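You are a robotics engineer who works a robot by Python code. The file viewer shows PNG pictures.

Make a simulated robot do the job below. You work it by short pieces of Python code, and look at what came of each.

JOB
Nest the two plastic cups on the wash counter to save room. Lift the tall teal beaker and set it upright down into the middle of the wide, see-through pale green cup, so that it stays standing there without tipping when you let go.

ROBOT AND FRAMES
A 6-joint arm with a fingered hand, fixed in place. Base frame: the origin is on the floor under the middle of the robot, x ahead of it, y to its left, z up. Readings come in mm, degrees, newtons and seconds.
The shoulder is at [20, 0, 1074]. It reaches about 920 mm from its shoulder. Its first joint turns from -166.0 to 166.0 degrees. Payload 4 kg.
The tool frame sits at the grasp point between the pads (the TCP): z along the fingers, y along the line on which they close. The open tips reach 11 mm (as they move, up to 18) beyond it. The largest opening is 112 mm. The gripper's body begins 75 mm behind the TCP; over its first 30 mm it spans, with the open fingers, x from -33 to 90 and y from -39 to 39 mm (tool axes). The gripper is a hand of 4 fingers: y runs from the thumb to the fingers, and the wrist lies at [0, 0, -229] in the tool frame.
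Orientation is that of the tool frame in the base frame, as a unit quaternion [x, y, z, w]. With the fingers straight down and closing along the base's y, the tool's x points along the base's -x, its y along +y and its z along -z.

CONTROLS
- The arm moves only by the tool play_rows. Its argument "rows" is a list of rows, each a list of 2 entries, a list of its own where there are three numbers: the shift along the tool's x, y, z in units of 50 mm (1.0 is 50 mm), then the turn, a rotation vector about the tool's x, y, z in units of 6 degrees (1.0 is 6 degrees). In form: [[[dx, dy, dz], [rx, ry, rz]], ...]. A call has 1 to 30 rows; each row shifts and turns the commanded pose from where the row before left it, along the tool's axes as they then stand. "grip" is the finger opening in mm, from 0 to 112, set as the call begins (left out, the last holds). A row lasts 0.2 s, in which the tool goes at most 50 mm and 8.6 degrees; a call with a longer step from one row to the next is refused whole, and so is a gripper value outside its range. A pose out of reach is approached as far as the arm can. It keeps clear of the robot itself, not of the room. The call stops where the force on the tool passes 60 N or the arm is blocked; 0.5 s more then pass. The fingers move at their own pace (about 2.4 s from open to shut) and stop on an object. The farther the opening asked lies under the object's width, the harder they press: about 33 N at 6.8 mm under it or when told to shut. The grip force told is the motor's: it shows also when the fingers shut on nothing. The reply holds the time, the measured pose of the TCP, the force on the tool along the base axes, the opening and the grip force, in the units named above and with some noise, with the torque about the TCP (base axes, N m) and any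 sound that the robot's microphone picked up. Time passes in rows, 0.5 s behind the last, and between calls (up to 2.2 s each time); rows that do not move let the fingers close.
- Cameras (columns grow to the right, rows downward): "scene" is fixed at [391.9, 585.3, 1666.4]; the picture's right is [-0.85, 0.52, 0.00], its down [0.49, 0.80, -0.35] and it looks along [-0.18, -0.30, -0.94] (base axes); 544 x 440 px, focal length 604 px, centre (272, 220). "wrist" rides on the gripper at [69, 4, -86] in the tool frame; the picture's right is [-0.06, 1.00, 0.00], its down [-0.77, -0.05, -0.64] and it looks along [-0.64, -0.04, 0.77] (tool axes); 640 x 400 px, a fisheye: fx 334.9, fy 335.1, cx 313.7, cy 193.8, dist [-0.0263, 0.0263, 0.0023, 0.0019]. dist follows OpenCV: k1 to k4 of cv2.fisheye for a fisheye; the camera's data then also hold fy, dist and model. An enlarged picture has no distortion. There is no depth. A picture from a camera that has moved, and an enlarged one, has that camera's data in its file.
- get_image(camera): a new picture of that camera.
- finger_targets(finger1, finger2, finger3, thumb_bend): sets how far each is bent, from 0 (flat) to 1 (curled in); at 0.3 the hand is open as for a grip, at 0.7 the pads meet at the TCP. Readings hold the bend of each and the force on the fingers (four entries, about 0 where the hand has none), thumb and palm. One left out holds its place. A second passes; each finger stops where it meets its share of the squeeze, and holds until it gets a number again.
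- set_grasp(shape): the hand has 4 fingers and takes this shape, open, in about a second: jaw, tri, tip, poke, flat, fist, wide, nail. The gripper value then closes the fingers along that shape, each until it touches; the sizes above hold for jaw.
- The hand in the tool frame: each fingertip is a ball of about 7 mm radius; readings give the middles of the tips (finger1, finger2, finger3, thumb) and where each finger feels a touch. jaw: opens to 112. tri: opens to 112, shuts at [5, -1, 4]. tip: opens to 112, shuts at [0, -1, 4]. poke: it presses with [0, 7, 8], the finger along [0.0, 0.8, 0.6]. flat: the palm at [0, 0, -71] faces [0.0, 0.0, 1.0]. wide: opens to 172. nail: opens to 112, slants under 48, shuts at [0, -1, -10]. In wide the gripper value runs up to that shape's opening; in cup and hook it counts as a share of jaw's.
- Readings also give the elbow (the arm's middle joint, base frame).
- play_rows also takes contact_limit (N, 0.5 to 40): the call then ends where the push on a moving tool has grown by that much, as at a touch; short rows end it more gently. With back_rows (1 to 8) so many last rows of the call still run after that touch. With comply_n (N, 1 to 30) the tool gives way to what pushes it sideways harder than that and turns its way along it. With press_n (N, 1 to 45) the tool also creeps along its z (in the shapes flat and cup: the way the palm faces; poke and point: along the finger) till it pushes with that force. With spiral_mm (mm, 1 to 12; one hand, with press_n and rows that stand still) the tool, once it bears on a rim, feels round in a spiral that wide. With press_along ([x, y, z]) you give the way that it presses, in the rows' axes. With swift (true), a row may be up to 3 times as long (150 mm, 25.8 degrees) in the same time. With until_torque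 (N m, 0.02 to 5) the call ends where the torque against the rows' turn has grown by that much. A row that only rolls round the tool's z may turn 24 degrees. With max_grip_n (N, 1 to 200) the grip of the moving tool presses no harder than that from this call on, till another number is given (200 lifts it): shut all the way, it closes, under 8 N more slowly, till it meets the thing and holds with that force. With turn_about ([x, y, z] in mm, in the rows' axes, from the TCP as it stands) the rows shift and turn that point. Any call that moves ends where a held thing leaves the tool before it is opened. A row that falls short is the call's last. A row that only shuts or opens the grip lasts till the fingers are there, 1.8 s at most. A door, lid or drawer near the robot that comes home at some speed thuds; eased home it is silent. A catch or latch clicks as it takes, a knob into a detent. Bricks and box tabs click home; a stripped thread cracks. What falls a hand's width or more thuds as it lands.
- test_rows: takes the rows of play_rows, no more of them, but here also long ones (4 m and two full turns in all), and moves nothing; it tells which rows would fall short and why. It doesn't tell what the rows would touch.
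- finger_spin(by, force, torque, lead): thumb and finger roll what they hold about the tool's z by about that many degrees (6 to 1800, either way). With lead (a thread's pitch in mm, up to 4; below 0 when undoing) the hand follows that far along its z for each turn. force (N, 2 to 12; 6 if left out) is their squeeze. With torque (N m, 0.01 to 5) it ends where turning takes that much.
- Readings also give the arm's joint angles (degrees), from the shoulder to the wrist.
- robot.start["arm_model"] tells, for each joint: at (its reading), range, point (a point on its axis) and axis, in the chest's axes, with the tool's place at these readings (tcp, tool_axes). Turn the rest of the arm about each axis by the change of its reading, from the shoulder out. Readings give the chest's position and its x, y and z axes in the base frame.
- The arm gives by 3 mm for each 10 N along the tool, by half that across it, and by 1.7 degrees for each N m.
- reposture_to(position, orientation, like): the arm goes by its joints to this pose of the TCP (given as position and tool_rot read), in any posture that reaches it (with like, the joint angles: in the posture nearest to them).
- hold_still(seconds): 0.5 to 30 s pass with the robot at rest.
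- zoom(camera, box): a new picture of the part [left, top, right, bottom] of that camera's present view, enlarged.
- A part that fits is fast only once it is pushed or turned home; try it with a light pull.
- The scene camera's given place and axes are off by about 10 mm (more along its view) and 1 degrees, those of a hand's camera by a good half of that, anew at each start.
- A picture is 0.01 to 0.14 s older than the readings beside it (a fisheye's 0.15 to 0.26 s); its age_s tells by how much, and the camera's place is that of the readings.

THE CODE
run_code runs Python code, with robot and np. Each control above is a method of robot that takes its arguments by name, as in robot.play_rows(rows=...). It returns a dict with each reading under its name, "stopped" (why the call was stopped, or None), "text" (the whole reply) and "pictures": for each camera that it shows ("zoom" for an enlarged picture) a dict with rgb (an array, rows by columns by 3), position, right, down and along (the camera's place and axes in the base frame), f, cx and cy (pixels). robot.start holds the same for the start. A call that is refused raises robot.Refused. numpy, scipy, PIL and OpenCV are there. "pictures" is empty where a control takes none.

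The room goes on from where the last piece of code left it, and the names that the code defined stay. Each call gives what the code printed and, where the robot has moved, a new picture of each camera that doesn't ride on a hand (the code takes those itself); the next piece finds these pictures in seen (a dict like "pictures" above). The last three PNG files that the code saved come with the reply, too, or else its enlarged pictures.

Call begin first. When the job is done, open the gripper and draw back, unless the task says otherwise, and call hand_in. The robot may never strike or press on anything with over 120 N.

Request:
begin()

```text
The code runs in /workdir/runs/start0.
clock: 0.0
position: [121.4, 348.7, 1080.4]
tool_rot: [0.0, 1.0, 0.001, 0.0]
ft_force: [0.3, 1.1, -0.1]
torque: [0.01, 0.0, 0.03]
grip_width: 112.1
grip_force: 0.1
shape: jaw
bend: [0.3, 0.3, 0.3, 0.3]
finger forces: [0.1, 0.0, 0.1, 0.0, 0.0, 0.0]
fingertips: [[18.9, 62.0, 5.1], [0.5, 62.0, 5.3], [-19.3, 62.5, 4.6], [0.1, -63.7, 3.1]]
joint angles: [-73.8, 8.6, 0.0, 116.6, 0.0, 54.8, -16.2]
elbow: [43.9, 89.6, 1454.2]
chest position: [-0.4, -0.4, 1074.7]
chest axes: [[1.0, 0.0, 0.0], [0.0, 1.0, 0.0], [0.0, 0.0, 1.0]]
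at 0 s; pictures: scene
```

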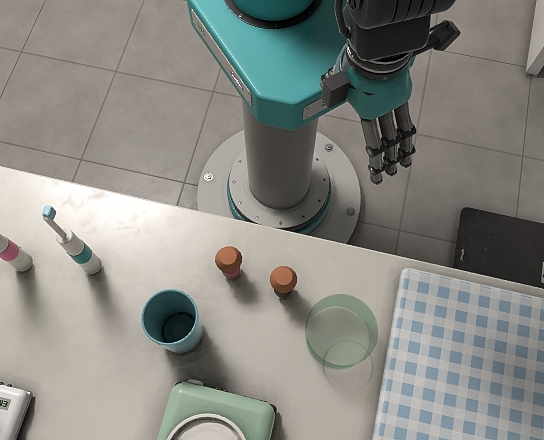

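```python
from PIL import Image
import json
s=robot.start
for k,v in s.items():
    if k not in('pictures',): print(k, v)
for k,v in s['pictures'].items():
    print(k,{a:b for a,b in v.items() if a!='rgb'})
r=robot.get_image(camera='wrist')
p=r['pictures']['wrist']; print({a:b for a,b in p.items() if a!='rgb'})
Image.fromarray(p['rgb']).save('w.png')
r=robot.zoom(camera='scene',box=[120,230,400,440])
p=r['pictures']['zoom']; print({a:b for a,b in p.items() if a!='rgb'})
Image.fromarray(p['rgb']).save('z.png')
print(p['rgb'].shape)
```

```text
stopped None
text clock: 0.0
position: [121.4, 348.7, 1080.4]
tool_rot: [0.0, 1.0, 0.001, 0.0]
ft_force: [0.3, 1.1, -0.1]
torque: [0.01, 0.0, 0.03]
grip_width: 112.1
grip_force: 0.1
shape: jaw
bend: [0.3, 0.3, 0.3, 0.3]
finger forces: [0.1, 0.0, 0.1, 0.0, 0.0, 0.0]
fingertips: [[18.9, 62.0, 5.1], [0.5, 62.0, 5.3], [-19.3, 62.5, 4.6], [0.1, -63.7, 3.1]]
joint angles: [-73.8, 8.6, 0.0, 116.6, 0.0, 54.8, -16.2]
elbow: [43.9, 89.6, 1454.2]
chest position: [-0.4, -0.4, 1074.7]
chest axes: [[1.0, 0.0, 0.0], [0.0, 1.0, 0.0], [0.0, 0.0, 1.0]]
clock 0.0
position [121.4, 348.7, 1080.4]
tool_rot [0.0, 1.0, 0.001, 0.0]
ft_force [0.3, 1.1, -0.1]
torque [0.01, 0.0, 0.03]
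grip_width 112.1
grip_force 0.1
shape jaw
bend [0.3, 0.3, 0.3, 0.3]
finger forces [0.1, 0.0, 0.1, 0.0, 0.0, 0.0]
fingertips [[18.9, 62.0, 5.1], [0.5, 62.0, 5.3], [-19.3, 62.5, 4.6], [0.1, -63.7, 3.1]]
joint angles [-73.8, 8.6, 0.0, 116.6, 0.0, 54.8, -16.2]
elbow [43.9, 89.6, 1454.2]
chest position [-0.4, -0.4, 1074.7]
chest axes [[1.0, 0.0, 0.0], [0.0, 1.0, 0.0], [0.0, 0.0, 1.0]]
arm_model {'at': [-73.79, 8.58, 0.0, 116.6, -0.01, 54.83, -16.21], 'range': [[-164.0, 164.0], [-84.0, 118.0], [0.0, 0.0], [2.0, 147.0], [-84.0, 84.0], [-115.0, 115.0], [-172.0, 172.0]], 'point': [[20.0, 0.0, -164.7], [20.0, 0.0, 0.0], [24.9, 16.7, 115.2], [46.5, 91.0, 378.6], [103.6, 287.4, 280.0], [121.3, 348.3, 235.3], [121.3, 348.3, 165.3]], 'axis': [[0.0, 0.0, -1.0], [-0.9602, 0.2792, 0.0], [0.0, 0.0, 0.0], [-0.9602, 0.2792, 0.0], [-0.1609, -0.5532, -0.8174], [-0.9602, 0.2792, 0.0001], [-0.0001, -0.0001, -1.0]], 'slides': [False, False, False, False, False, False, False], 'tcp': [121.3, 348.3, 6.6], 'tool_axes': [[-1.0, 0.0, 0.0001], [0.0, 1.0, -0.0001], [-0.0001, -0.0001, -1.0]]}
scene {'position': array([ 391.9,  585.3, 1666.4]), 'right': array([-0.8512,  0.5248,  0.    ]), 'down': array([ 0.4912,  0.7966, -0.3524]), 'along': array([-0.1849, -0.2999, -0.9359]), 'f': 604.4, 'cx': 272.0, 'cy': 220.0, 'age_s': 0.096}
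wrist {'position': array([  52.1,  354.6, 1166.8]), 'right': array([6.43e-02, 9.98e-01, 3.00e-04]), 'down': array([ 0.7644, -0.0495,  0.643 ]), 'along': array([ 0.6417, -0.041 , -0.7659]), 'f': 334.9, 'cx': 313.7, 'cy': 193.8, 'fy': 335.1, 'dist': array([-0.0263,  0.0263,  0.0023,  0.0019]), 'model': 'fisheye', 'age_s': 0.201}
{'position': array([  52.1,  354.6, 1166.8]), 'right': array([6.43e-02, 9.98e-01, 3.00e-04]), 'down': array([ 0.7644, -0.0495,  0.643 ]), 'along': array([ 0.6417, -0.041 , -0.7659]), 'f': 334.9, 'cx': 313.7, 'cy': 193.8, 'fy': 335.1, 'dist': array([-0.0263,  0.0263,  0.0023,  0.0019]), 'model': 'fisheye', 'age_s': 0.201}
{'position': array([ 391.9,  585.3, 1666.4]), 'right': array([-0.8512,  0.5248,  0.    ]), 'down': array([ 0.4912,  0.7966, -0.3524]), 'along': array([-0.1849, -0.2999, -0.9359]), 'f': 1174.4, 'cx': 295.3, 'cy': 12.6, 'age_s': 0.096}
(440, 544, 3)
at 0 s; pictures: w.png, z.png
```

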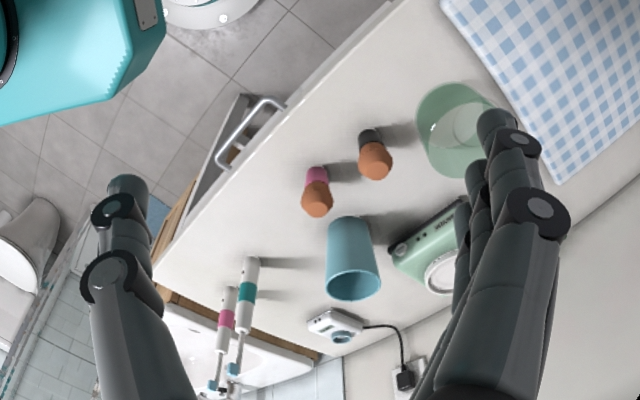

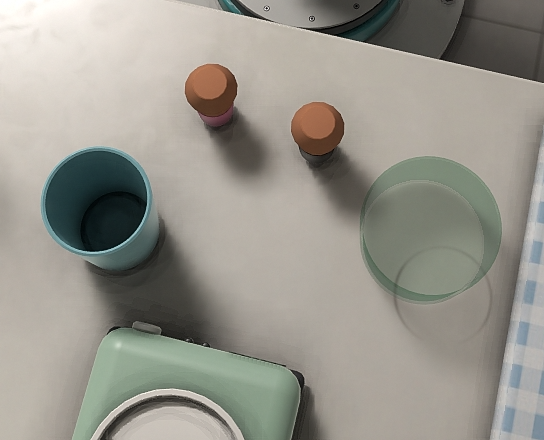

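```python
import cv2
def cam(p): return {a:b for a,b in p.items() if a!='rgb'}
Z={}
def zz(name,camera,box):
    r=robot.zoom(camera=camera,box=box); p=r['pictures']['zoom']; Z[name]=p
    Image.fromarray(p['rgb']).save(name+'.png'); print(name,p['rgb'].shape,cam(p)); return p
zz('s_teal','scene',[120,280,220,361])
zz('s_green','scene',[280,285,410,390])
zz('w0','wrist',[300,60,540,320])
```

```text
s_teal (440, 544, 3) {'position': array([ 391.9,  585.3, 1666.4]), 'right': array([-0.8512,  0.5248,  0.    ]), 'down': array([ 0.4912,  0.7966, -0.3524]), 'along': array([-0.1849, -0.2999, -0.9359]), 'f': 3283.4, 'cx': 826.1, 'cy': -325.9, 'age_s': 0.096}
s_green (440, 544, 3) {'position': array([ 391.9,  585.3, 1666.4]), 'right': array([-0.8512,  0.5248,  0.    ]), 'down': array([ 0.4912,  0.7966, -0.3524]), 'along': array([-0.1849, -0.2999, -0.9359]), 'f': 2529.4, 'cx': -33.5, 'cy': -271.7, 'age_s': 0.096}
w0 (640, 640, 3) {'position': array([  52.1,  354.6, 1166.8]), 'right': array([6.43e-02, 9.98e-01, 3.00e-04]), 'down': array([ 0.7644, -0.0495,  0.643 ]), 'along': array([ 0.6417, -0.041 , -0.7659]), 'f': 645.3, 'cx': 54.0, 'cy': 330.5, 'age_s': 0.201}
at 0 s; pictures: s_teal.png, s_green.png, w0.png
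```

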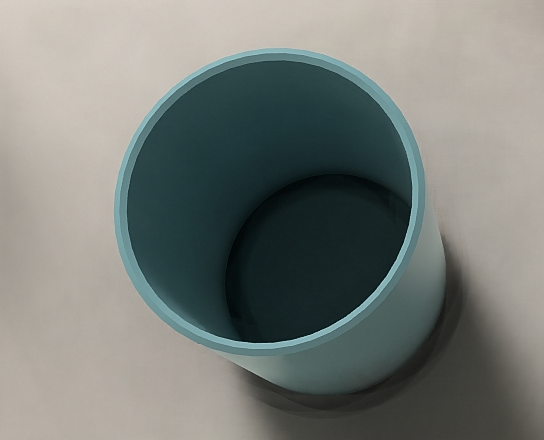

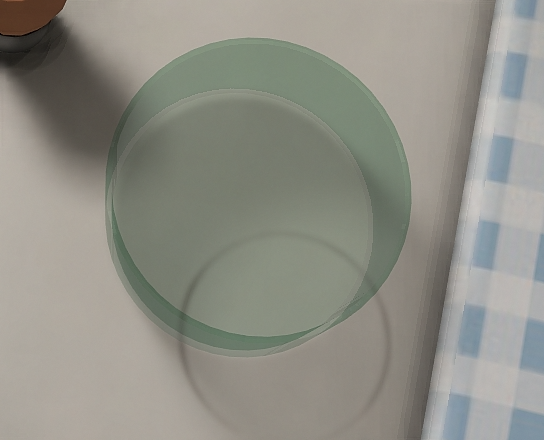

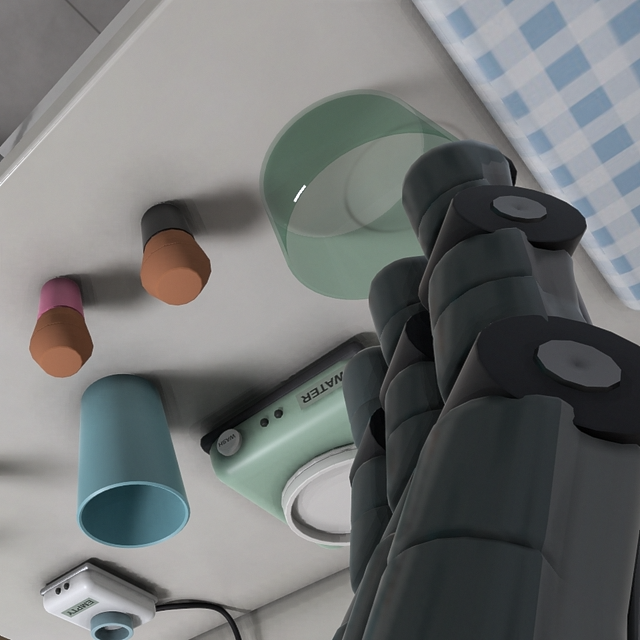

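```python
from scipy.spatial.transform import Rotation as Rot
from scipy.optimize import least_squares
np.set_printoptions(precision=2,suppress=True)
def ray(p,u,v):
    if p.get('model')=='fisheye':
        K=np.array([[p['f'],0,p['cx']],[0,p['fy'],p['cy']],[0,0,1]])
        x,y=cv2.fisheye.undistortPoints(np.array([[[u,v]]],float),K,np.array(p['dist'],float))[0,0]
    else: x,y=(u-p['cx'])/p['f'],(v-p['cy'])/p['f']
    d=p['right']*x+p['down']*y+p['along']; return np.array(p['position'],float),d/np.linalg.norm(d)
def proj(p,P):
    P=np.atleast_2d(P)-p['position']; c=np.stack([P@p['right'],P@p['down'],P@p['along']],1)
    if p.get('model')=='fisheye':
        r=np.hypot(c[:,0],c[:,1]); th=np.arctan2(r,c[:,2]); k=p['dist']
        td=th*(1+k[0]*th**2+k[1]*th**4+k[2]*th**6+k[3]*th**8)
        return np.stack([p['cx']+p['f']*td*c[:,0]/r,p['cy']+p['fy']*td*c[:,1]/r],1)
    return np.stack([p['cx']+p['f']*c[:,0]/c[:,2],p['cy']+p['f']*c[:,1]/c[:,2]],1)
def tri(*rs):
    A=np.zeros((3,3));b=np.zeros(3)
    for o,d in rs:
        M=np.eye(3)-np.outer(d,d);A+=M;b+=M@o
    P=np.linalg.solve(A,b)
    return P,[np.linalg.norm(np.cross(P-o,d)) for o,d in rs]
def onz(p,u,v,z):
    o,d=ray(p,u,v); return o+d*(z-o[2])/d[2]
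P,e=tri(ray(Z['s_teal'],270,202),ray(Z['w0'],134,514));print('teal rim',P,e)
print('dia',np.linalg.norm(onz(Z['s_teal'],114,205,P[2])-onz(Z['s_teal'],426,200,P[2])))
P,e=tri(ray(Z['s_teal'],335,285),ray(Z['w0'],120,400));print('teal base',P,e)
print('dia',np.linalg.norm(onz(Z['s_teal'],224,285,P[2])-onz(Z['s_teal'],446,285,P[2])))
P,e=tri(ray(Z['s_green'],262,188),ray(Z['w0'],380,215));print('green rim',P,e)
print('dia',np.linalg.norm(onz(Z['s_green'],112,188,P[2])-onz(Z['s_green'],411,188,P[2])))
P,e=tri(ray(Z['s_green'],240,223),ray(Z['w0'],350,162));print('green base',P,e)
print('dia',np.linalg.norm(onz(Z['s_green'],106,223,P[2])-onz(Z['s_green'],374,223,P[2])))
S=robot.start['pictures']['scene']
P,e=tri(ray(S,283,278),ray(Z['w0'],178,282));print('brush1',P,e)
P,e=tri(ray(S,228.5,260),ray(Z['w0'],60,360));print('brush2',P,e)
```

```text
teal rim [421.37 386.15 917.47] [np.float64(2.425911689595704), np.float64(2.4259116895955906)]
dia 71.63408994544969
teal base [421.67 385.9  812.81] [np.float64(3.2575464409715846), np.float64(3.2575464409714407)]
dia 57.62766163637276
green rim [234.98 512.26 869.19] [np.float64(2.245888893822906), np.float64(2.245888893822777)]
dia 94.24070894832462
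green base [234.84 514.64 810.72] [np.float64(4.800408851976025), np.float64(4.800408851976138)]
dia 90.22600974072449
brush1 [266.7  410.33 873.83] [np.float64(0.1541572991246373), np.float64(0.1541572991246961)]
brush2 [317.74 345.61 875.53] [np.float64(4.683663749276507), np.float64(4.68366374927657)]
at 0 s; pictures: none, as the robot has not moved
```

```python
W=robot.start['pictures']['wrist']
print('tb base',tri(ray(S,93,267),ray(W,252,262)))
print('tb top',tri(ray(S,49,212),ray(W,233,369)))
print('scale corner',tri(ray(S,176,385),ray(W,394,258)))
print('towel',onz(S,402,270,830),onz(S,375,440,830))
last=robot.start
def show(r):
    print({k:r[k] for k in ('clock','position','tool_rot','ft_force','torque','grip_width','grip_force','stopped') if k in r})
def rows_to(r,pos,quat=None,step=30,dstep=6):
    p0=np.array(r['position'],float);R0=Rot.from_quat(r['tool_rot'])
    R1=R0 if quat is None else Rot.from_quat(quat)
    dv=np.array(pos,float)-p0; rv=(R0.inv()*R1).as_rotvec()
    n=int(max(1,np.ceil(np.linalg.norm(dv)/step),np.ceil(np.degrees(np.linalg.norm(rv))/dstep)))
    rows=[];R=R0
    for i in range(n):
        rows.append([list(map(float,R.inv().apply(dv/n)/50)),list(map(float,np.degrees(rv/n)/6))])
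        R=R*Rot.from_rotvec(rv/n)
    return rows
def go(pos,quat=None,step=30,dstep=6,still=1,**kw):
    global last
    rows=rows_to(last,pos,quat,step,dstep)+[[[0,0,0],[0,0,0]]]*still
    last=robot.play_rows(rows=rows,**kw); show(last); return last
DOWN=[0,1,0,0]
def wpic(name):
    r=robot.get_image(camera='wrist');p=r['pictures']['wrist'];Z[name]=p
    Image.fromarray(p['rgb']).save(name+'.png');return p
print(robot.test_rows(rows=rows_to(last,[200,510,1020],DOWN))['text'])
go([200,510,1020],DOWN,still=3)
p=wpic('w1')
print(proj(p,[[235,513,869],[235,513,811]]))
```

```text
tb base (array([485.32, 229.96, 817.14]), [np.float64(7.902536727125957), np.float64(7.902536727125909)])
tb top (array([ 477.68,  224.54, 1012.57]), [np.float64(6.0584919442217355), np.float64(6.058491944221698)])
scale corner (array([458.98, 453.54, 845.89]), [np.float64(0.04449086859028013), np.float64(0.044490868590211355)])
towel [108.19 480.33 830.  ] [273.09 647.78 830.  ]
every row is in reach
fingertips at the last pose, as now bent (base frame): [[181.0, 571.0, 1015.0], [200.0, 571.0, 1015.0], [219.0, 571.0, 1015.0], [200.0, 445.0, 1017.0]]
{'clock': 2.1, 'position': [199.4, 508.0, 1020.6], 'tool_rot': [0.0, 1.0, 0.001, 0.0], 'ft_force': [0.5, 0.8, 0.2], 'torque': [-0.01, 0.03, -0.01], 'grip_width': 112.1, 'grip_force': 0.0, 'stopped': None}
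[[319.62  99.62]
 [318.62  74.65]]
at 2 s; pictures: scene, w1.png
```

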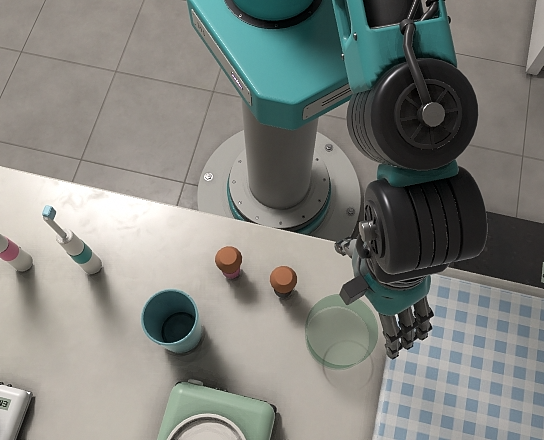

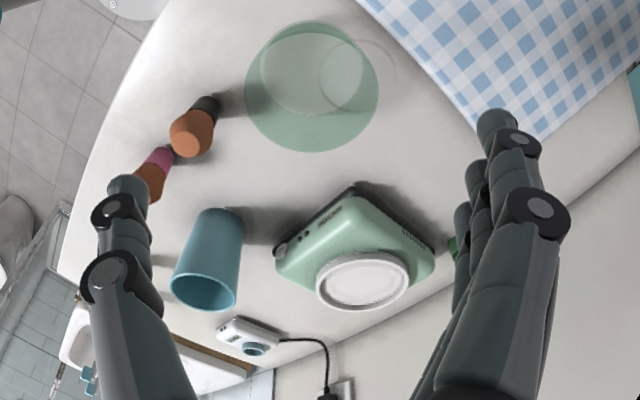

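```python
zz('g1','wrist',[225,0,400,175])
go([160,510,975],DOWN,still=3)
zz('g2','wrist',[205,40,425,260])
go([235,510,1000],DOWN,still=3)
wpic('w3')
```

```text
g1 (640, 640, 3) {'position': array([ 131.5,  515.1, 1104.5]), 'right': array([0.06, 1.  , 0.  ]), 'down': array([ 0.77, -0.05,  0.64]), 'along': array([ 0.64, -0.04, -0.77]), 'f': 1031.3, 'cx': 324.4, 'cy': 697.9, 'age_s': 0.186}
{'clock': 3.4, 'position': [161.6, 511.6, 972.7], 'tool_rot': [0.0, 1.0, 0.001, 0.0], 'ft_force': [0.5, -0.1, -1.0], 'torque': [-0.01, -0.01, 0.03], 'grip_width': 112.1, 'grip_force': 0.1, 'stopped': None}
g2 (640, 640, 3) {'position': array([  91.9,  516.5, 1058.7]), 'right': array([ 0.06,  1.  , -0.  ]), 'down': array([ 0.77, -0.05,  0.64]), 'along': array([ 0.64, -0.04, -0.77]), 'f': 862.4, 'cx': 315.8, 'cy': 453.7, 'age_s': 0.181}
{'clock': 4.7, 'position': [233.1, 509.4, 1001.2], 'tool_rot': [0.0, 1.0, 0.001, 0.0], 'ft_force': [0.9, 0.5, 0.4], 'torque': [-0.03, 0.01, 0.0], 'grip_width': 112.1, 'grip_force': 0.1, 'stopped': None}
at 5 s; pictures: scene, g1.png, g2.png, w3.png
```

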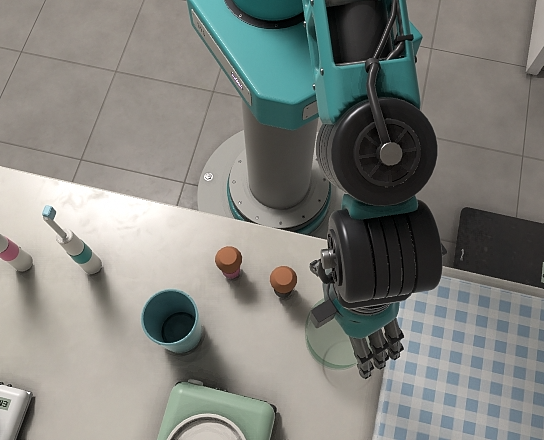

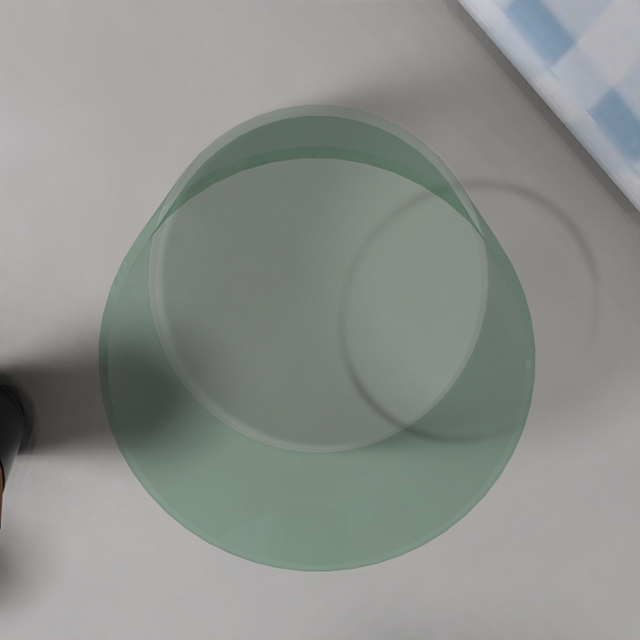

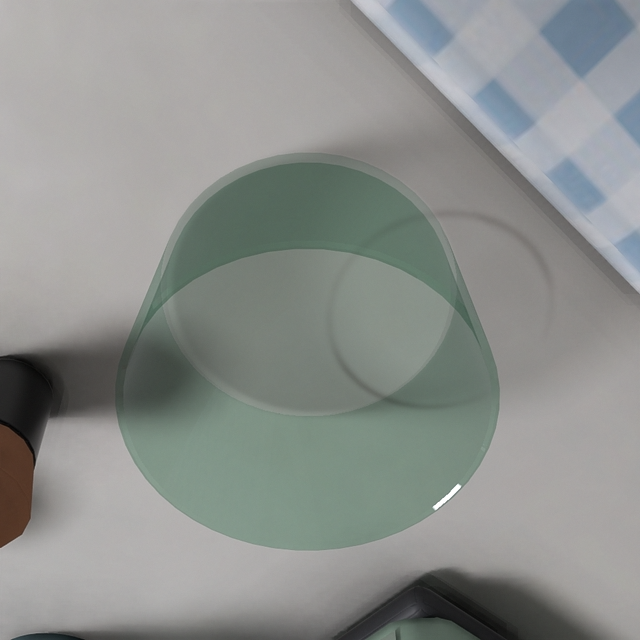

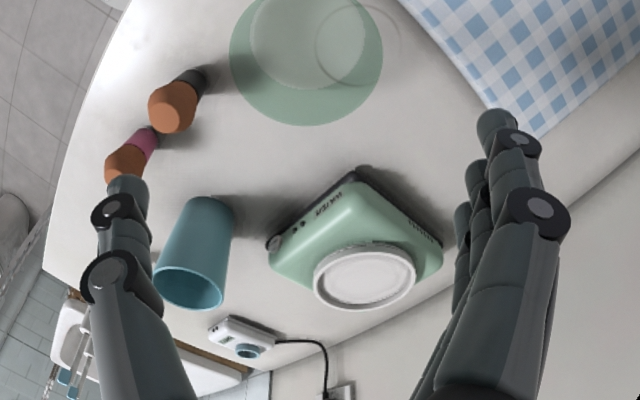

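```python
zz('t0','wrist',[130,175,280,325])
go([345,386,1020],DOWN,still=4)
p=wpic('w4'); c=proj(p,[[421,386,880]])[0];print(c)
zz('t1','wrist',[int(c[0]-100),int(max(0,c[1]-100)),int(c[0]+100),int(max(0,c[1]-100)+200)])
go([415,386,990],DOWN,still=4)
p=wpic('w5'); c=proj(p,[[421,386,880]])[0];print(c)
zz('t2','wrist',[int(c[0]-110),int(max(0,c[1]-100)),int(c[0]+110),int(max(0,c[1]-100)+220)])
Image.fromarray(np.hstack([Z['t0']['rgb'],Z['t1']['rgb']])).save('t01.png')
```

```text
t0 (640, 640, 3) {'position': array([ 164.8,  515.9, 1087.1]), 'right': array([ 0.06,  1.  , -0.  ]), 'down': array([ 0.77, -0.05,  0.64]), 'along': array([ 0.64, -0.04, -0.77]), 'f': 1154.3, 'cx': 756.4, 'cy': 86.2, 'age_s': 0.183}
{'clock': 6.8, 'position': [343.9, 384.8, 1023.0], 'tool_rot': [0.0, 1.0, -0.005, 0.0], 'ft_force': [0.2, -0.4, -0.1], 'torque': [-0.01, -0.04, 0.0], 'grip_width': 112.1, 'grip_force': 0.2, 'stopped': None}
[322.2  151.41]
t1 (640, 640, 3) {'position': array([ 274.3,  391. , 1107.9]), 'right': array([ 0.06,  1.  , -0.01]), 'down': array([ 0.76, -0.04,  0.64]), 'along': array([ 0.64, -0.05, -0.77]), 'f': 966.6, 'cx': 291.3, 'cy': 462.8, 'age_s': 0.185}
{'clock': 8.3, 'position': [418.3, 387.1, 988.9], 'tool_rot': [-0.001, 1.0, 0.001, 0.0], 'ft_force': [-0.3, -0.7, -0.7], 'torque': [-0.02, 0.01, 0.0], 'grip_width': 112.1, 'grip_force': 0.0, 'stopped': None}
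[310.31  78.83]
t2 (640, 640, 3) {'position': array([ 350.2,  392. , 1074.3]), 'right': array([0.06, 1.  , 0.  ]), 'down': array([ 0.77, -0.05,  0.64]), 'along': array([ 0.64, -0.04, -0.77]), 'f': 819.1, 'cx': 331.7, 'cy': 568.8, 'age_s': 0.187}
at 8 s; pictures: scene, w5.png, t2.png, t01.png
```

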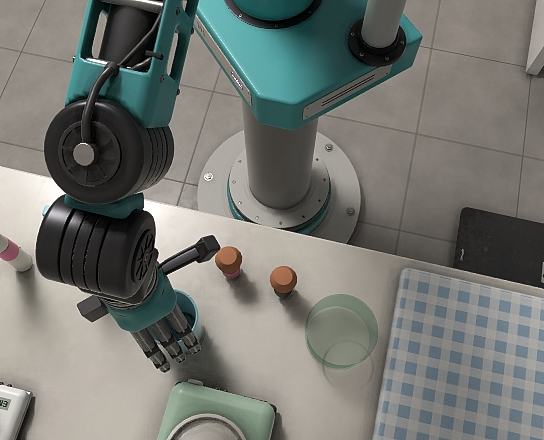

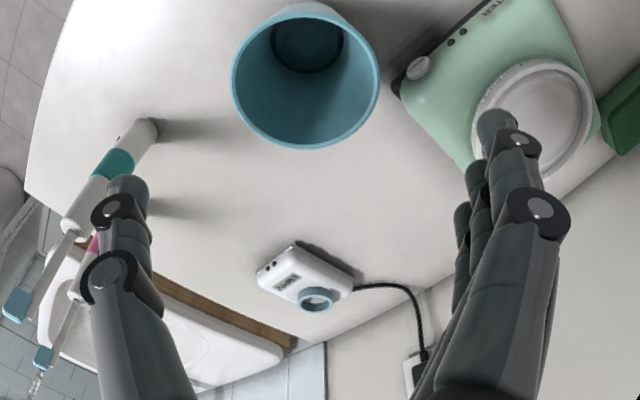

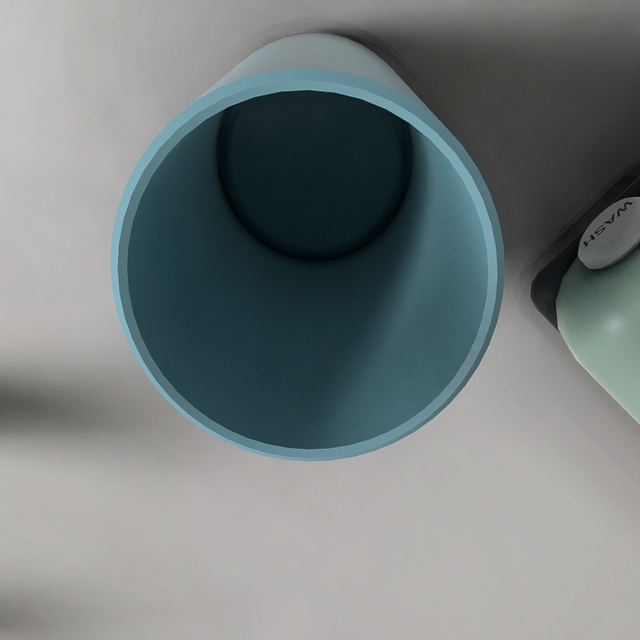

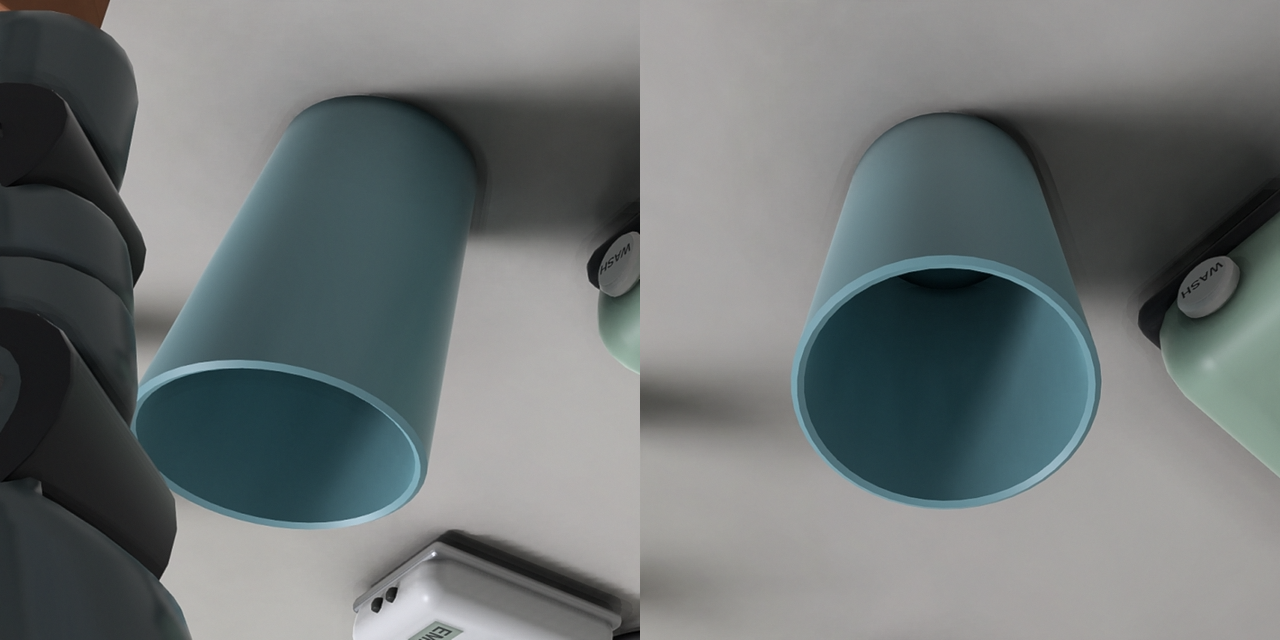

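```python
def fitc(obs,x0,fixz=None):
    def res(x):
        z=x[2] if fixz is None else fixz
        out=[]
        for n,pts in obs.items():
            for u,v in pts:
                P=onz(Z[n],u,v,z); out.append(np.hypot(P[0]-x[0],P[1]-x[1])-x[3])
        return out
    s=least_squares(res,x0); return s.x,np.std(s.fun)
trim={'t2':[(111,265),(504,265),(305,69),(312,461),(168,125),(445,127),(168,400),(450,400)],
 't1':[(151,382),(461,382),(303,255),(305,508)],
 't0':[(245,360),(318,528),(427,472),(132,425)]}
print('teal rim',fitc(trim,[421,386,917,36]))
for n in trim: print(n,fitc({n:trim[n]},[421,386,917,36],917))
print('scene',fitc({'s_teal':[(114,205),(426,200),(275,48),(265,356)]},[421,386,917,36],917))
tb={'t2':[(320,33),(280,41),(365,45)],'t1':[(305,113),(250,127),(365,132),(222,160),(390,160)],'t0':[(365,95),(305,110),(440,117),(472,155)]}
print('teal base',fitc(tb,[421,386,811,29]))
grim={'g1':[(99,362),(535,365),(317,571),(317,147),(165,513),(470,513)],'g2':[(115,395),(499,397),(308,550),(308,240)]}
print('green rim',fitc(grim,[235,513,869,47]))
for n in grim: print(n,fitc({n:grim[n]},[235,513,869,47],869))
gb={'g1':[(318,105),(318,453),(149,280),(489,280)],'g2':[(308,153),(310,416),(165,285),(454,285)]}
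print('green base',fitc(gb,[235,513,811,45]))
for n in gb: print(n,fitc({n:gb[n]},[235,513,811,45],811))
```

```text
teal rim (array([406.22, 384.26, 928.01,  35.38]), np.float64(0.7371513208613861))
t2 (array([411.06, 383.93, 916.21,  37.95]), np.float64(0.1325788901444301))
t1 (array([412.72, 383.57, 924.35,  37.55]), np.float64(0.020867200594423138))
t0 (array([423.32, 374.81, 900.33,  38.01]), np.float64(0.7270519250245876))
scene (array([420.46, 387.96, 917.  ,  35.77]), np.float64(0.07213715457860394))
teal base (array([406.95, 383.5 , 827.35,  29.46]), np.float64(0.7179641397819192))
green rim (array([225.  , 506.76, 884.69,  48.27]), np.float64(0.6965600438134281))
g1 (array([231.83, 506.94, 867.04,  51.58]), np.float64(0.21420029854282308))
g2 (array([236.86, 504.62, 885.11,  52.79]), np.float64(0.1513957057521729))
green base (array([225.77, 506.71, 823.75,  45.12]), np.float64(0.791640508200713))
g1 (array([230.11, 507.31, 811.72,  47.36]), np.float64(0.02818377774906973))
g2 (array([232.97, 505.19, 811.  ,  47.36]), np.float64(0.5808742707045762))
at 8 s; pictures: none, as the robot has not moved
```

```python
def yawq(a): return (Rot.from_euler('z',a,degrees=True)*Rot.from_quat(DOWN)).as_quat()
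POSE={}
def look(name,target,half=110):
    global last
    r=robot.hold_still(seconds=0.5); last=r
    p=Z['w5'].copy()
    r2=robot.get_image(camera='wrist');p=r2['pictures']['wrist'];Z[name+'f']=p
    c=proj(p,[target])[0]
    l=int(np.clip(c[0]-half,0,640-2*half));t=int(np.clip(c[1]-half,0,400-2*half))
    r3=robot.zoom(camera='wrist',box=[l,t,l+2*half,t+2*half]);Z[name]=r3['pictures']['zoom']
    POSE[name]=(r['position'],r['tool_rot']); print(name,c,r['joint angles'])
    return Z[name]
T=np.array([410,385,0.])
go([410,385,1030],DOWN)
for nm,a in (('ta',-75),('tb',75)):
    d=Rot.from_euler('z',a,degrees=True).apply([-40,0,0])
    tgt=[T[0]+d[0],T[1]+d[1],1030]
    print(robot.test_rows(rows=rows_to(last,tgt,yawq(a),dstep=8))['text'])
```

```text
{'clock': 9.2, 'position': [409.0, 384.9, 1028.7], 'tool_rot': [-0.001, 1.0, 0.001, 0.0], 'ft_force': [-0.6, 1.3, -0.5], 'torque': [0.0, 0.01, 0.0], 'grip_width': 112.1, 'grip_force': 0.0, 'stopped': None}
every row is in reach
fingertips at the last pose, as now bent (base frame): [[455.0, 458.0, 1026.0], [460.0, 440.0, 1026.0], [464.0, 421.0, 1026.0], [338.0, 408.0, 1028.0]]
every row is in reach
fingertips at the last pose, as now bent (base frame): [[335.0, 345.0, 1026.0], [340.0, 363.0, 1026.0], [345.0, 381.0, 1026.0], [461.0, 330.0, 1028.0]]
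at 9 s; pictures: scene
```

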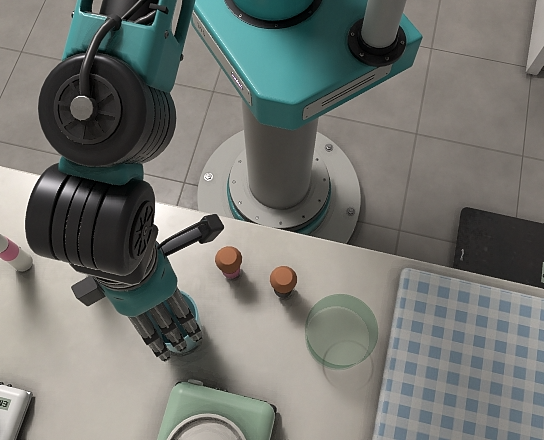

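```python
for nm,a in (('ta',-75),('tb',75)):
    d=Rot.from_euler('z',a,degrees=True).apply([-40,0,0])
    tgt=[T[0]+d[0],T[1]+d[1],1030]
    go(tgt,yawq(a),dstep=7,still=3)
    look(nm,[410,385,890],100)
Image.fromarray(np.hstack([Z['ta']['rgb'],Z['tb']['rgb']])).save('tab.png')
Image.fromarray(np.vstack([Z['taf']['rgb'],Z['tbf']['rgb']])).save('tabf.png')
```

```text
{'clock': 12.1, 'position': [399.3, 425.1, 1030.4], 'tool_rot': [0.61, 0.792, -0.001, -0.001], 'ft_force': [-0.4, 0.4, 0.2], 'torque': [0.04, 0.03, -0.03], 'grip_width': 112.1, 'grip_force': 0.0, 'stopped': None}
ta [316.78 113.18] [-48.2, 40.1, 0.0, 73.7, -0.1, 66.2, 33.5]
{'clock': 17.7, 'position': [399.9, 345.7, 1029.6], 'tool_rot': [-0.61, 0.792, -0.002, 0.002], 'ft_force': [0.3, 0.0, 0.1], 'torque': [-0.04, 0.0, 0.01], 'grip_width': 112.1, 'grip_force': 0.0, 'stopped': None}
tb [316.46 110.99] [-42.5, 31.7, 0.0, 89.8, 0.4, 58.3, -123.0]
at 18 s; pictures: scene, tab.png, tabf.png
```

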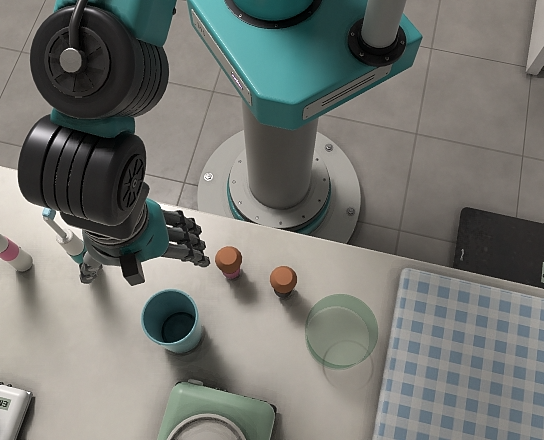

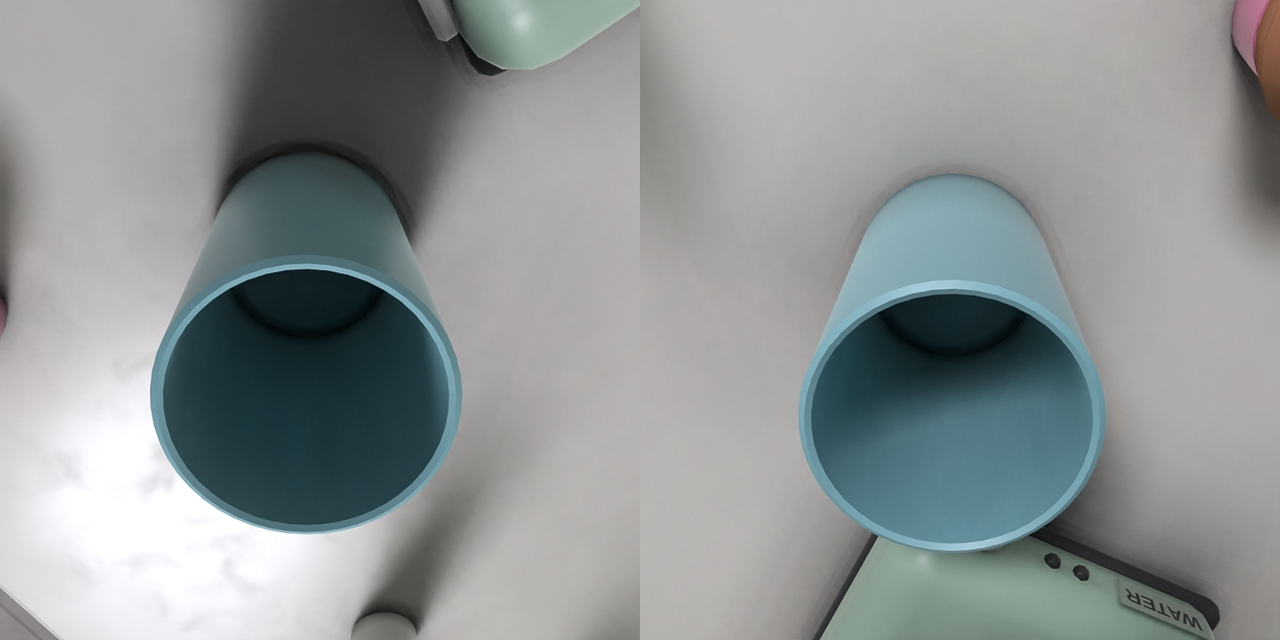

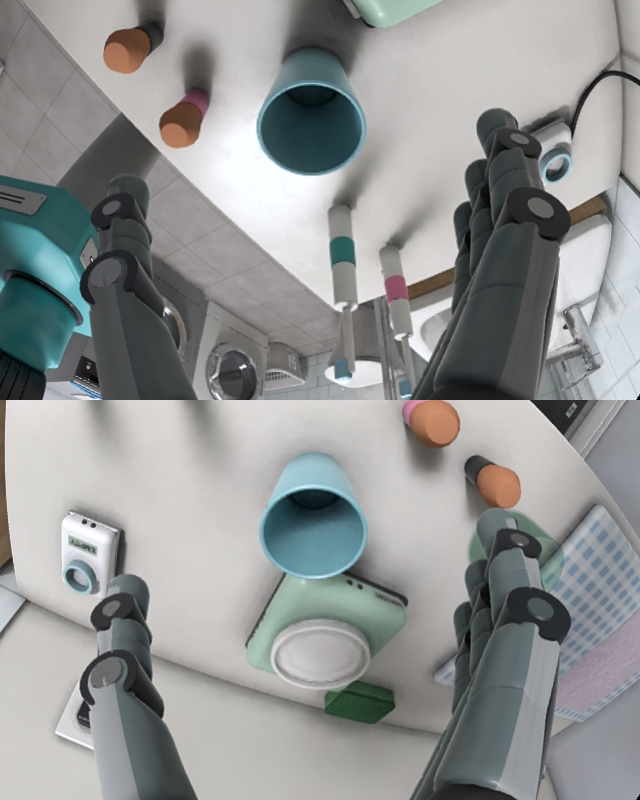

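```python
from scipy.ndimage import map_coordinates, gaussian_filter
def refine_ellipse(name,cx,cy,a,b,sign=+1,w=7):
    g=gaussian_filter(Z[name]['rgb'].astype(float)[...,1:].mean(2),0.8)
    el=((cx,cy),(2*a,2*b),0)
    for it,ww in enumerate((w,4,2.5)):
        (cx,cy),(A,B),ang=el; t=np.linspace(0,2*np.pi,90,endpoint=False);R=Rot.from_euler('z',ang,degrees=True).as_matrix()[:2,:2]
        P=np.stack([A/2*np.cos(t),B/2*np.sin(t)],1)@R.T+[cx,cy]; N=np.stack([np.cos(t)/A,np.sin(t)/B],1)@R.T;N/=np.linalg.norm(N,axis=1)[:,None]
        s=np.arange(-ww,ww+.01,.25);pts=[]
        for p_,n_ in zip(P,N):
            v=map_coordinates(g,[p_[1]+s*n_[1],p_[0]+s*n_[0]],order=1);d=np.gradient(v)*sign
            pts.append(p_+s[np.argmax(d)]*n_)
        pts=np.array(pts,np.float32);el=cv2.fitEllipse(pts)
    return pts+0.5,el
IN={}
for n,e in {'t2':(308,269,180,180),'t1':(306,384,143,116),'ta':(306,397,143,128),'tb':(312,418,141,124),'s_teal':(270,201,143,141)}.items():
    IN[n],el=refine_ellipse(n,*e);print(n,el)
IN['t0']=np.array([(245,368),(315,522),(415,470),(137,425),(200,375),(360,392),(215,503),(385,512)])
def adj(p,d):
    q=dict(p);M=np.stack([p['right'],p['down'],p['along']],1)
    q['position']=p['position']+M@d[:3];M2=M@Rot.from_rotvec(np.radians(d[3:])).as_matrix()
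    q['right'],q['down'],q['along']=M2.T;return q
def onz_many(p,pts,z):
    pts=np.asarray(pts,float);x=(pts[:,0]-p['cx'])/p['f'];y=(pts[:,1]-p['cy'])/p['f']
    d=np.outer(x,p['right'])+np.outer(y,p['down'])+p['along'];return p['position']+d*((z-p['position'][2])/d[:,2])[:,None]
tb.update({'ta':[(310,152),(255,167),(365,170)],'tb':[(314,174),(260,191),(370,193)],'s_teal':[(335,394),(400,370),(443,300),(280,385)]})
grim['s_green']=[(411,195),(255,38),(370,85),(160,75),(375,293)]
gb['s_green']=[(106,223),(240,357),(150,322),(240,89),(373,220)]
def bundle():
    views=sorted(set(list(IN)+list(tb)+list(grim)+list(gb)))
    wv=[v for v in views if not v.startswith('s_')]
    def res(x):
        dw,ds=x[:6],x[6:12];tx,ty,tz,tr,tbr,gx,gy,gz,gr,gbr,z0=x[12:23]
        C={}
        for v in views:
            if v.startswith('s_'):C[v]=adj(Z[v],ds)
            else:
                i=wv.index(v);C[v]=adj(Z[v],dw+x[23+6*i:29+6*i])
        out=[dw[:3]/6,dw[3:]/0.6,ds[:3]/[10,10,15],ds[3:]/1.0,x[23:]/np.tile([.5,.5,.5,.12,.12,.12],len(wv))]
        for obs,cx,cy,z,r,sg in((IN,tx,ty,tz,tr,.15),(tb,tx,ty,z0+1,tbr,.6),(grim,gx,gy,gz,gr,.4),(gb,gx,gy,z0+1,gbr,.8)):
            for v,pts in obs.items():
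                P=onz_many(C[v],pts,z);e=np.hypot(P[:,0]-cx,P[:,1]-cy)-r
                out.append(e/(sg*np.sqrt(max(1,len(pts)/10)) if v!='t0' else .8))
        return np.concatenate(out)
    x0=np.r_[np.zeros(12),410,385,925,33,29,228,507,880,47,45,820,np.zeros(6*len(wv))]
    s=least_squares(res,x0);cov=np.linalg.inv(s.jac.T@s.jac);sd=np.sqrt(np.diag(cov))
    print('cost',2*s.cost,len(s.fun));print('dw',s.x[:6],'ds',s.x[6:12])
    for n,v,e in zip('tx,ty,tz,tr,tbr,gx,gy,gz,gr,gbr,z0'.split(','),s.x[12:23],sd[12:23]):print(n,round(v,1),round(e,1))
    return s.x
X=bundle()
```

```text
t2 ((307.2440490722656, 269.3080749511719), (356.35760498046875, 362.8744201660156), 126.75694274902344)
t1 ((302.7351989746094, 384.24554443359375), (231.4845428466797, 291.7918701171875), 88.40081787109375)
ta ((304.9945983886719, 399.80023193359375), (263.77154541015625, 285.08489990234375), 87.37366485595703)
tb ((311.5492858886719, 418.2630310058594), (249.47422790527344, 281.5805969238281), 90.51073455810547)
s_teal ((267.54345703125, 198.70191955566406), (282.4688415527344, 291.6448669433594), 40.0290641784668)
cost 445.5960101152188 562
dw [ 3.2   1.71  3.6   0.66  0.29 -0.18] ds [  5.44 -10.55  -4.77  -0.18   0.26  -0.59]
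tx 409.5 0.4
ty 388.3 0.4
tz 923.1 5.6
tr 33.1 0.1
tbr 30.6 0.3
gx 225.3 0.8
gy 510.7 0.7
gz 884.0 5.6
gr 47.5 0.2
gbr 44.7 0.3
z0 822.4 5.6
at 18 s; pictures: none, as the robot has not moved
```

```python
for n in ('t2','t1','ta','tb','s_teal'):
    pts=IN[n].astype(np.float32);keep=np.ones(len(pts),bool)
    for it in range(8):
        (cx,cy),(A,B),ang=cv2.fitEllipse(pts[keep]);R=Rot.from_euler('z',ang,degrees=True).as_matrix()[:2,:2]
        q=(pts-[cx,cy])@R;e=(np.hypot(q[:,0]/A*2,q[:,1]/B*2)-1)*(A+B)/4
        keep=np.abs(e)<max(0.8,np.percentile(np.abs(e),75))
    print(n,keep.sum(),cx,cy,A,B,e[keep].std());IN[n]=pts[keep]
X=bundle()
go([409.5,388.3,990],DOWN,dstep=7,still=3)
last=robot.hold_still(seconds=0.5)
p=wpic('w6');q=adj(p,X[:6])
Rt=Rot.from_quat(last['tool_rot']);tips=Rt.apply(last['fingertips'])+last['position']
im=cv2.resize(p['rgb'],None,fx=2,fy=2,interpolation=cv2.INTER_CUBIC)
for c,col in((p,(255,0,0)),(q,(0,255,0))):
    for t in tips:
        u=proj(c,[t])[0];rr=7/np.linalg.norm(t-c['position'])*335
        cv2.circle(im,(int(u[0]*2),int(u[1]*2)),int(rr*2),col,1)
Image.fromarray(im).save('tips.png')
```

```text
t2 90 307.7440490722656 269.8080749511719 356.35760498046875 362.8744201660156 0.20709952913335633
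t1 67 302.67333984375 384.6922302246094 233.0570068359375 291.92034912109375 0.41662266824279476
ta 67 305.4423522949219 400.8856201171875 263.6367492675781 288.2181091308594 0.43577713739480983
tb 90 312.0492858886719 418.7630310058594 249.47422790527344 281.5805969238281 0.18582507294644
s_teal 67 267.5445556640625 198.5536346435547 283.0153503417969 294.32196044921875 0.38513252076001986
cost 224.81225919786016 493
dw [ 3.74  0.82  2.57  0.52  0.24 -0.27] ds [ 7.92 -8.2  -6.23 -0.02  0.12 -0.64]
tx 409.4 0.4
ty 388.6 0.4
tz 922.5 5.6
tr 33.5 0.1
tbr 30.7 0.3
gx 224.8 0.8
gy 511.0 0.7
gz 883.7 5.6
gr 47.6 0.2
gbr 44.8 0.3
z0 821.9 5.6
{'clock': 21.1, 'position': [407.5, 386.7, 991.3], 'tool_rot': [0.0, 1.0, -0.001, -0.001], 'ft_force': [0.8, 0.9, 0.4], 'torque': [0.06, 0.02, 0.01], 'grip_width': 112.1, 'grip_force': 0.1, 'stopped': None}
at 22 s; pictures: scene, w6.png, tips.png
```

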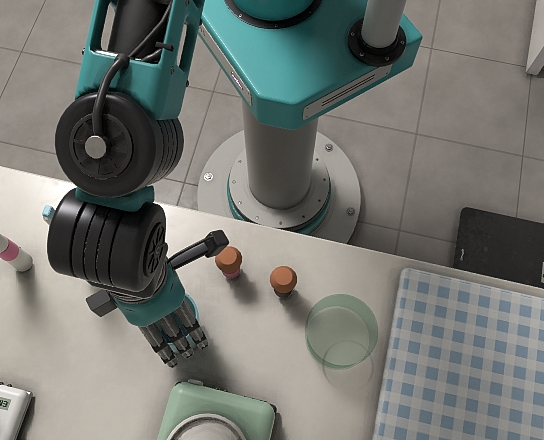

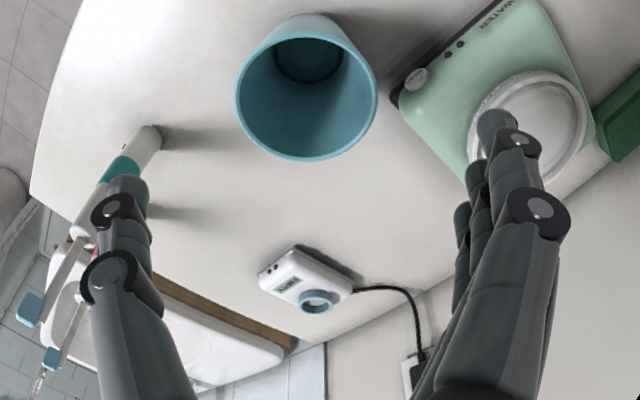

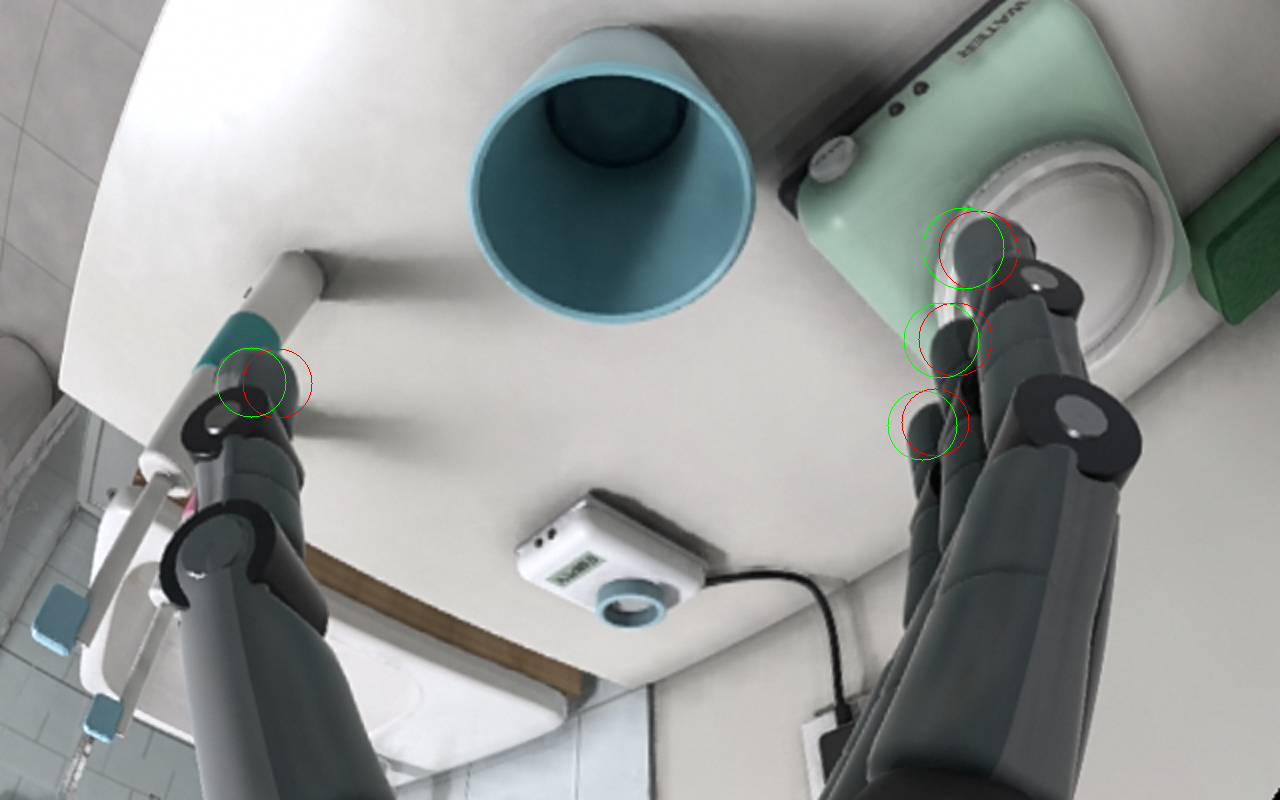

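```python
tipobs=np.array([[992,257],[966,353],[942,436],[260,386]])/2
TIPS=tips.copy();PW6=p
def bundle2():
    views=sorted(set(list(IN)+list(tb)+list(grim)+list(gb)))
    wv=[v for v in views if not v.startswith('s_')]
    def res(x):
        dw,ds=x[:6],x[6:12];tx,ty,tz,tr,tbr,gx,gy,gz,gr,gbr,z0=x[12:23]
        C={}
        for v in views:
            if v.startswith('s_'):C[v]=adj(Z[v],ds)
            else:
                i=wv.index(v);C[v]=adj(Z[v],dw+x[23+6*i:29+6*i])
        out=[dw[:3]/6,dw[3:]/0.6,ds[:3]/[10,10,15],ds[3:]/1.0,x[23:]/np.tile([.5,.5,.5,.12,.12,.12],len(wv))]
        out.append(((proj(adj(PW6,dw),TIPS)-tipobs)/3).ravel())
        for obs,cx,cy,z,r,sg in((IN,tx,ty,tz,tr,.15),(tb,tx,ty,z0+1,tbr,.6),(grim,gx,gy,gz,gr,.4),(gb,gx,gy,z0+1,gbr,.8)):
            for v,pts in obs.items():
                P=onz_many(C[v],pts,z);e=np.hypot(P[:,0]-cx,P[:,1]-cy)-r
                out.append(e/(sg*np.sqrt(max(1,len(pts)/10)) if v!='t0' else .8))
        return np.concatenate(out)
    s=least_squares(res,X,loss='soft_l1');cov=np.linalg.inv(s.jac.T@s.jac);sd=np.sqrt(np.diag(cov))
    print('cost',2*s.cost,len(s.fun));print('dw',s.x[:6],'ds',s.x[6:12]);print(proj(adj(PW6,s.x[:6]),TIPS)-tipobs)
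    for n,v,e in zip('tx,ty,tz,tr,tbr,gx,gy,gz,gr,gbr,z0'.split(','),s.x[12:23],sd[12:23]):print(n,round(v,1),round(e,1))
    return s.x
X=bundle2()
```

```text
cost 170.08060427138022 501
dw [ 1.99 -1.35  6.09  0.46  0.33 -0.26] ds [ 5.78 -8.5  -0.78 -0.07  0.21 -0.57]
[[-4.4   0.19]
 [-3.78 -1.15]
 [-2.8   0.58]
 [-5.65  3.89]]
tx 409.3 0.5
ty 387.0 0.6
tz 919.4 1.3
tr 33.4 0.2
tbr 30.6 0.5
gx 225.5 1.0
gy 509.5 0.9
gz 880.0 1.5
gr 47.7 0.3
gbr 44.7 0.3
z0 818.9 1.6
at 22 s; pictures: none, as the robot has not moved
```

```python
A=lambda n:adj(Z[n],X[:6])
print('ring',tri(ray(A('w1'),363,281),ray(A('w3'),364,279),ray(A('tbf'),320,254),ray(A('w6'),531,133)))
print('wash btn',tri(ray(A('w6'),416,79),ray(A('w1'),279,251),ray(A('w5'),418,68)))
go([409.3,387.5,945],DOWN,step=12,still=3,contact_limit=5)
last=robot.hold_still(seconds=0.5);show(last)
p=wpic('w7')
def overlay(name,circles,scale=2,cal=None):
    p=Z[name];q=adj(p,X[:6] if cal is None else cal)
    im=cv2.resize(p['rgb'],None,fx=scale,fy=scale,interpolation=cv2.INTER_CUBIC)
    t=np.linspace(0,2*np.pi,72)
    for (x,y,z,r) in circles:
        u=proj(q,np.stack([x+r*np.cos(t),y+r*np.sin(t),z+0*t],1))
        for a in u: cv2.circle(im,(int(a[0]*scale),int(a[1]*scale)),1,(255,0,0),-1)
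    Image.fromarray(im).save(name+'o.png')
overlay('w7',[(409.3,387,919.4,33.4)])
```

```text
ring (array([455.09, 555.62, 873.51]), [np.float64(1.5682043449758984), np.float64(2.626091352746653), np.float64(2.5310800199456733), np.float64(3.2097101663186063)])
wash btn (array([422.92, 462.67, 849.32]), [np.float64(1.081185223335529), np.float64(1.8649797016976601), np.float64(1.4780509761006124)])
{'clock': 24.2, 'position': [409.7, 389.1, 944.7], 'tool_rot': [-0.001, 1.0, -0.001, -0.001], 'ft_force': [0.0, 0.3, -0.8], 'torque': [-0.01, 0.0, 0.01], 'grip_width': 112.1, 'grip_force': 0.0, 'stopped': None}
{'clock': 24.7, 'position': [409.7, 389.2, 944.8], 'tool_rot': [-0.001, 1.0, -0.001, -0.001], 'ft_force': [0.3, 0.6, -0.2], 'torque': [0.0, 0.03, 0.02], 'grip_width': 112.1, 'grip_force': 0.1, 'stopped': None}
at 25 s; pictures: scene, w7.png, w7o.png
```

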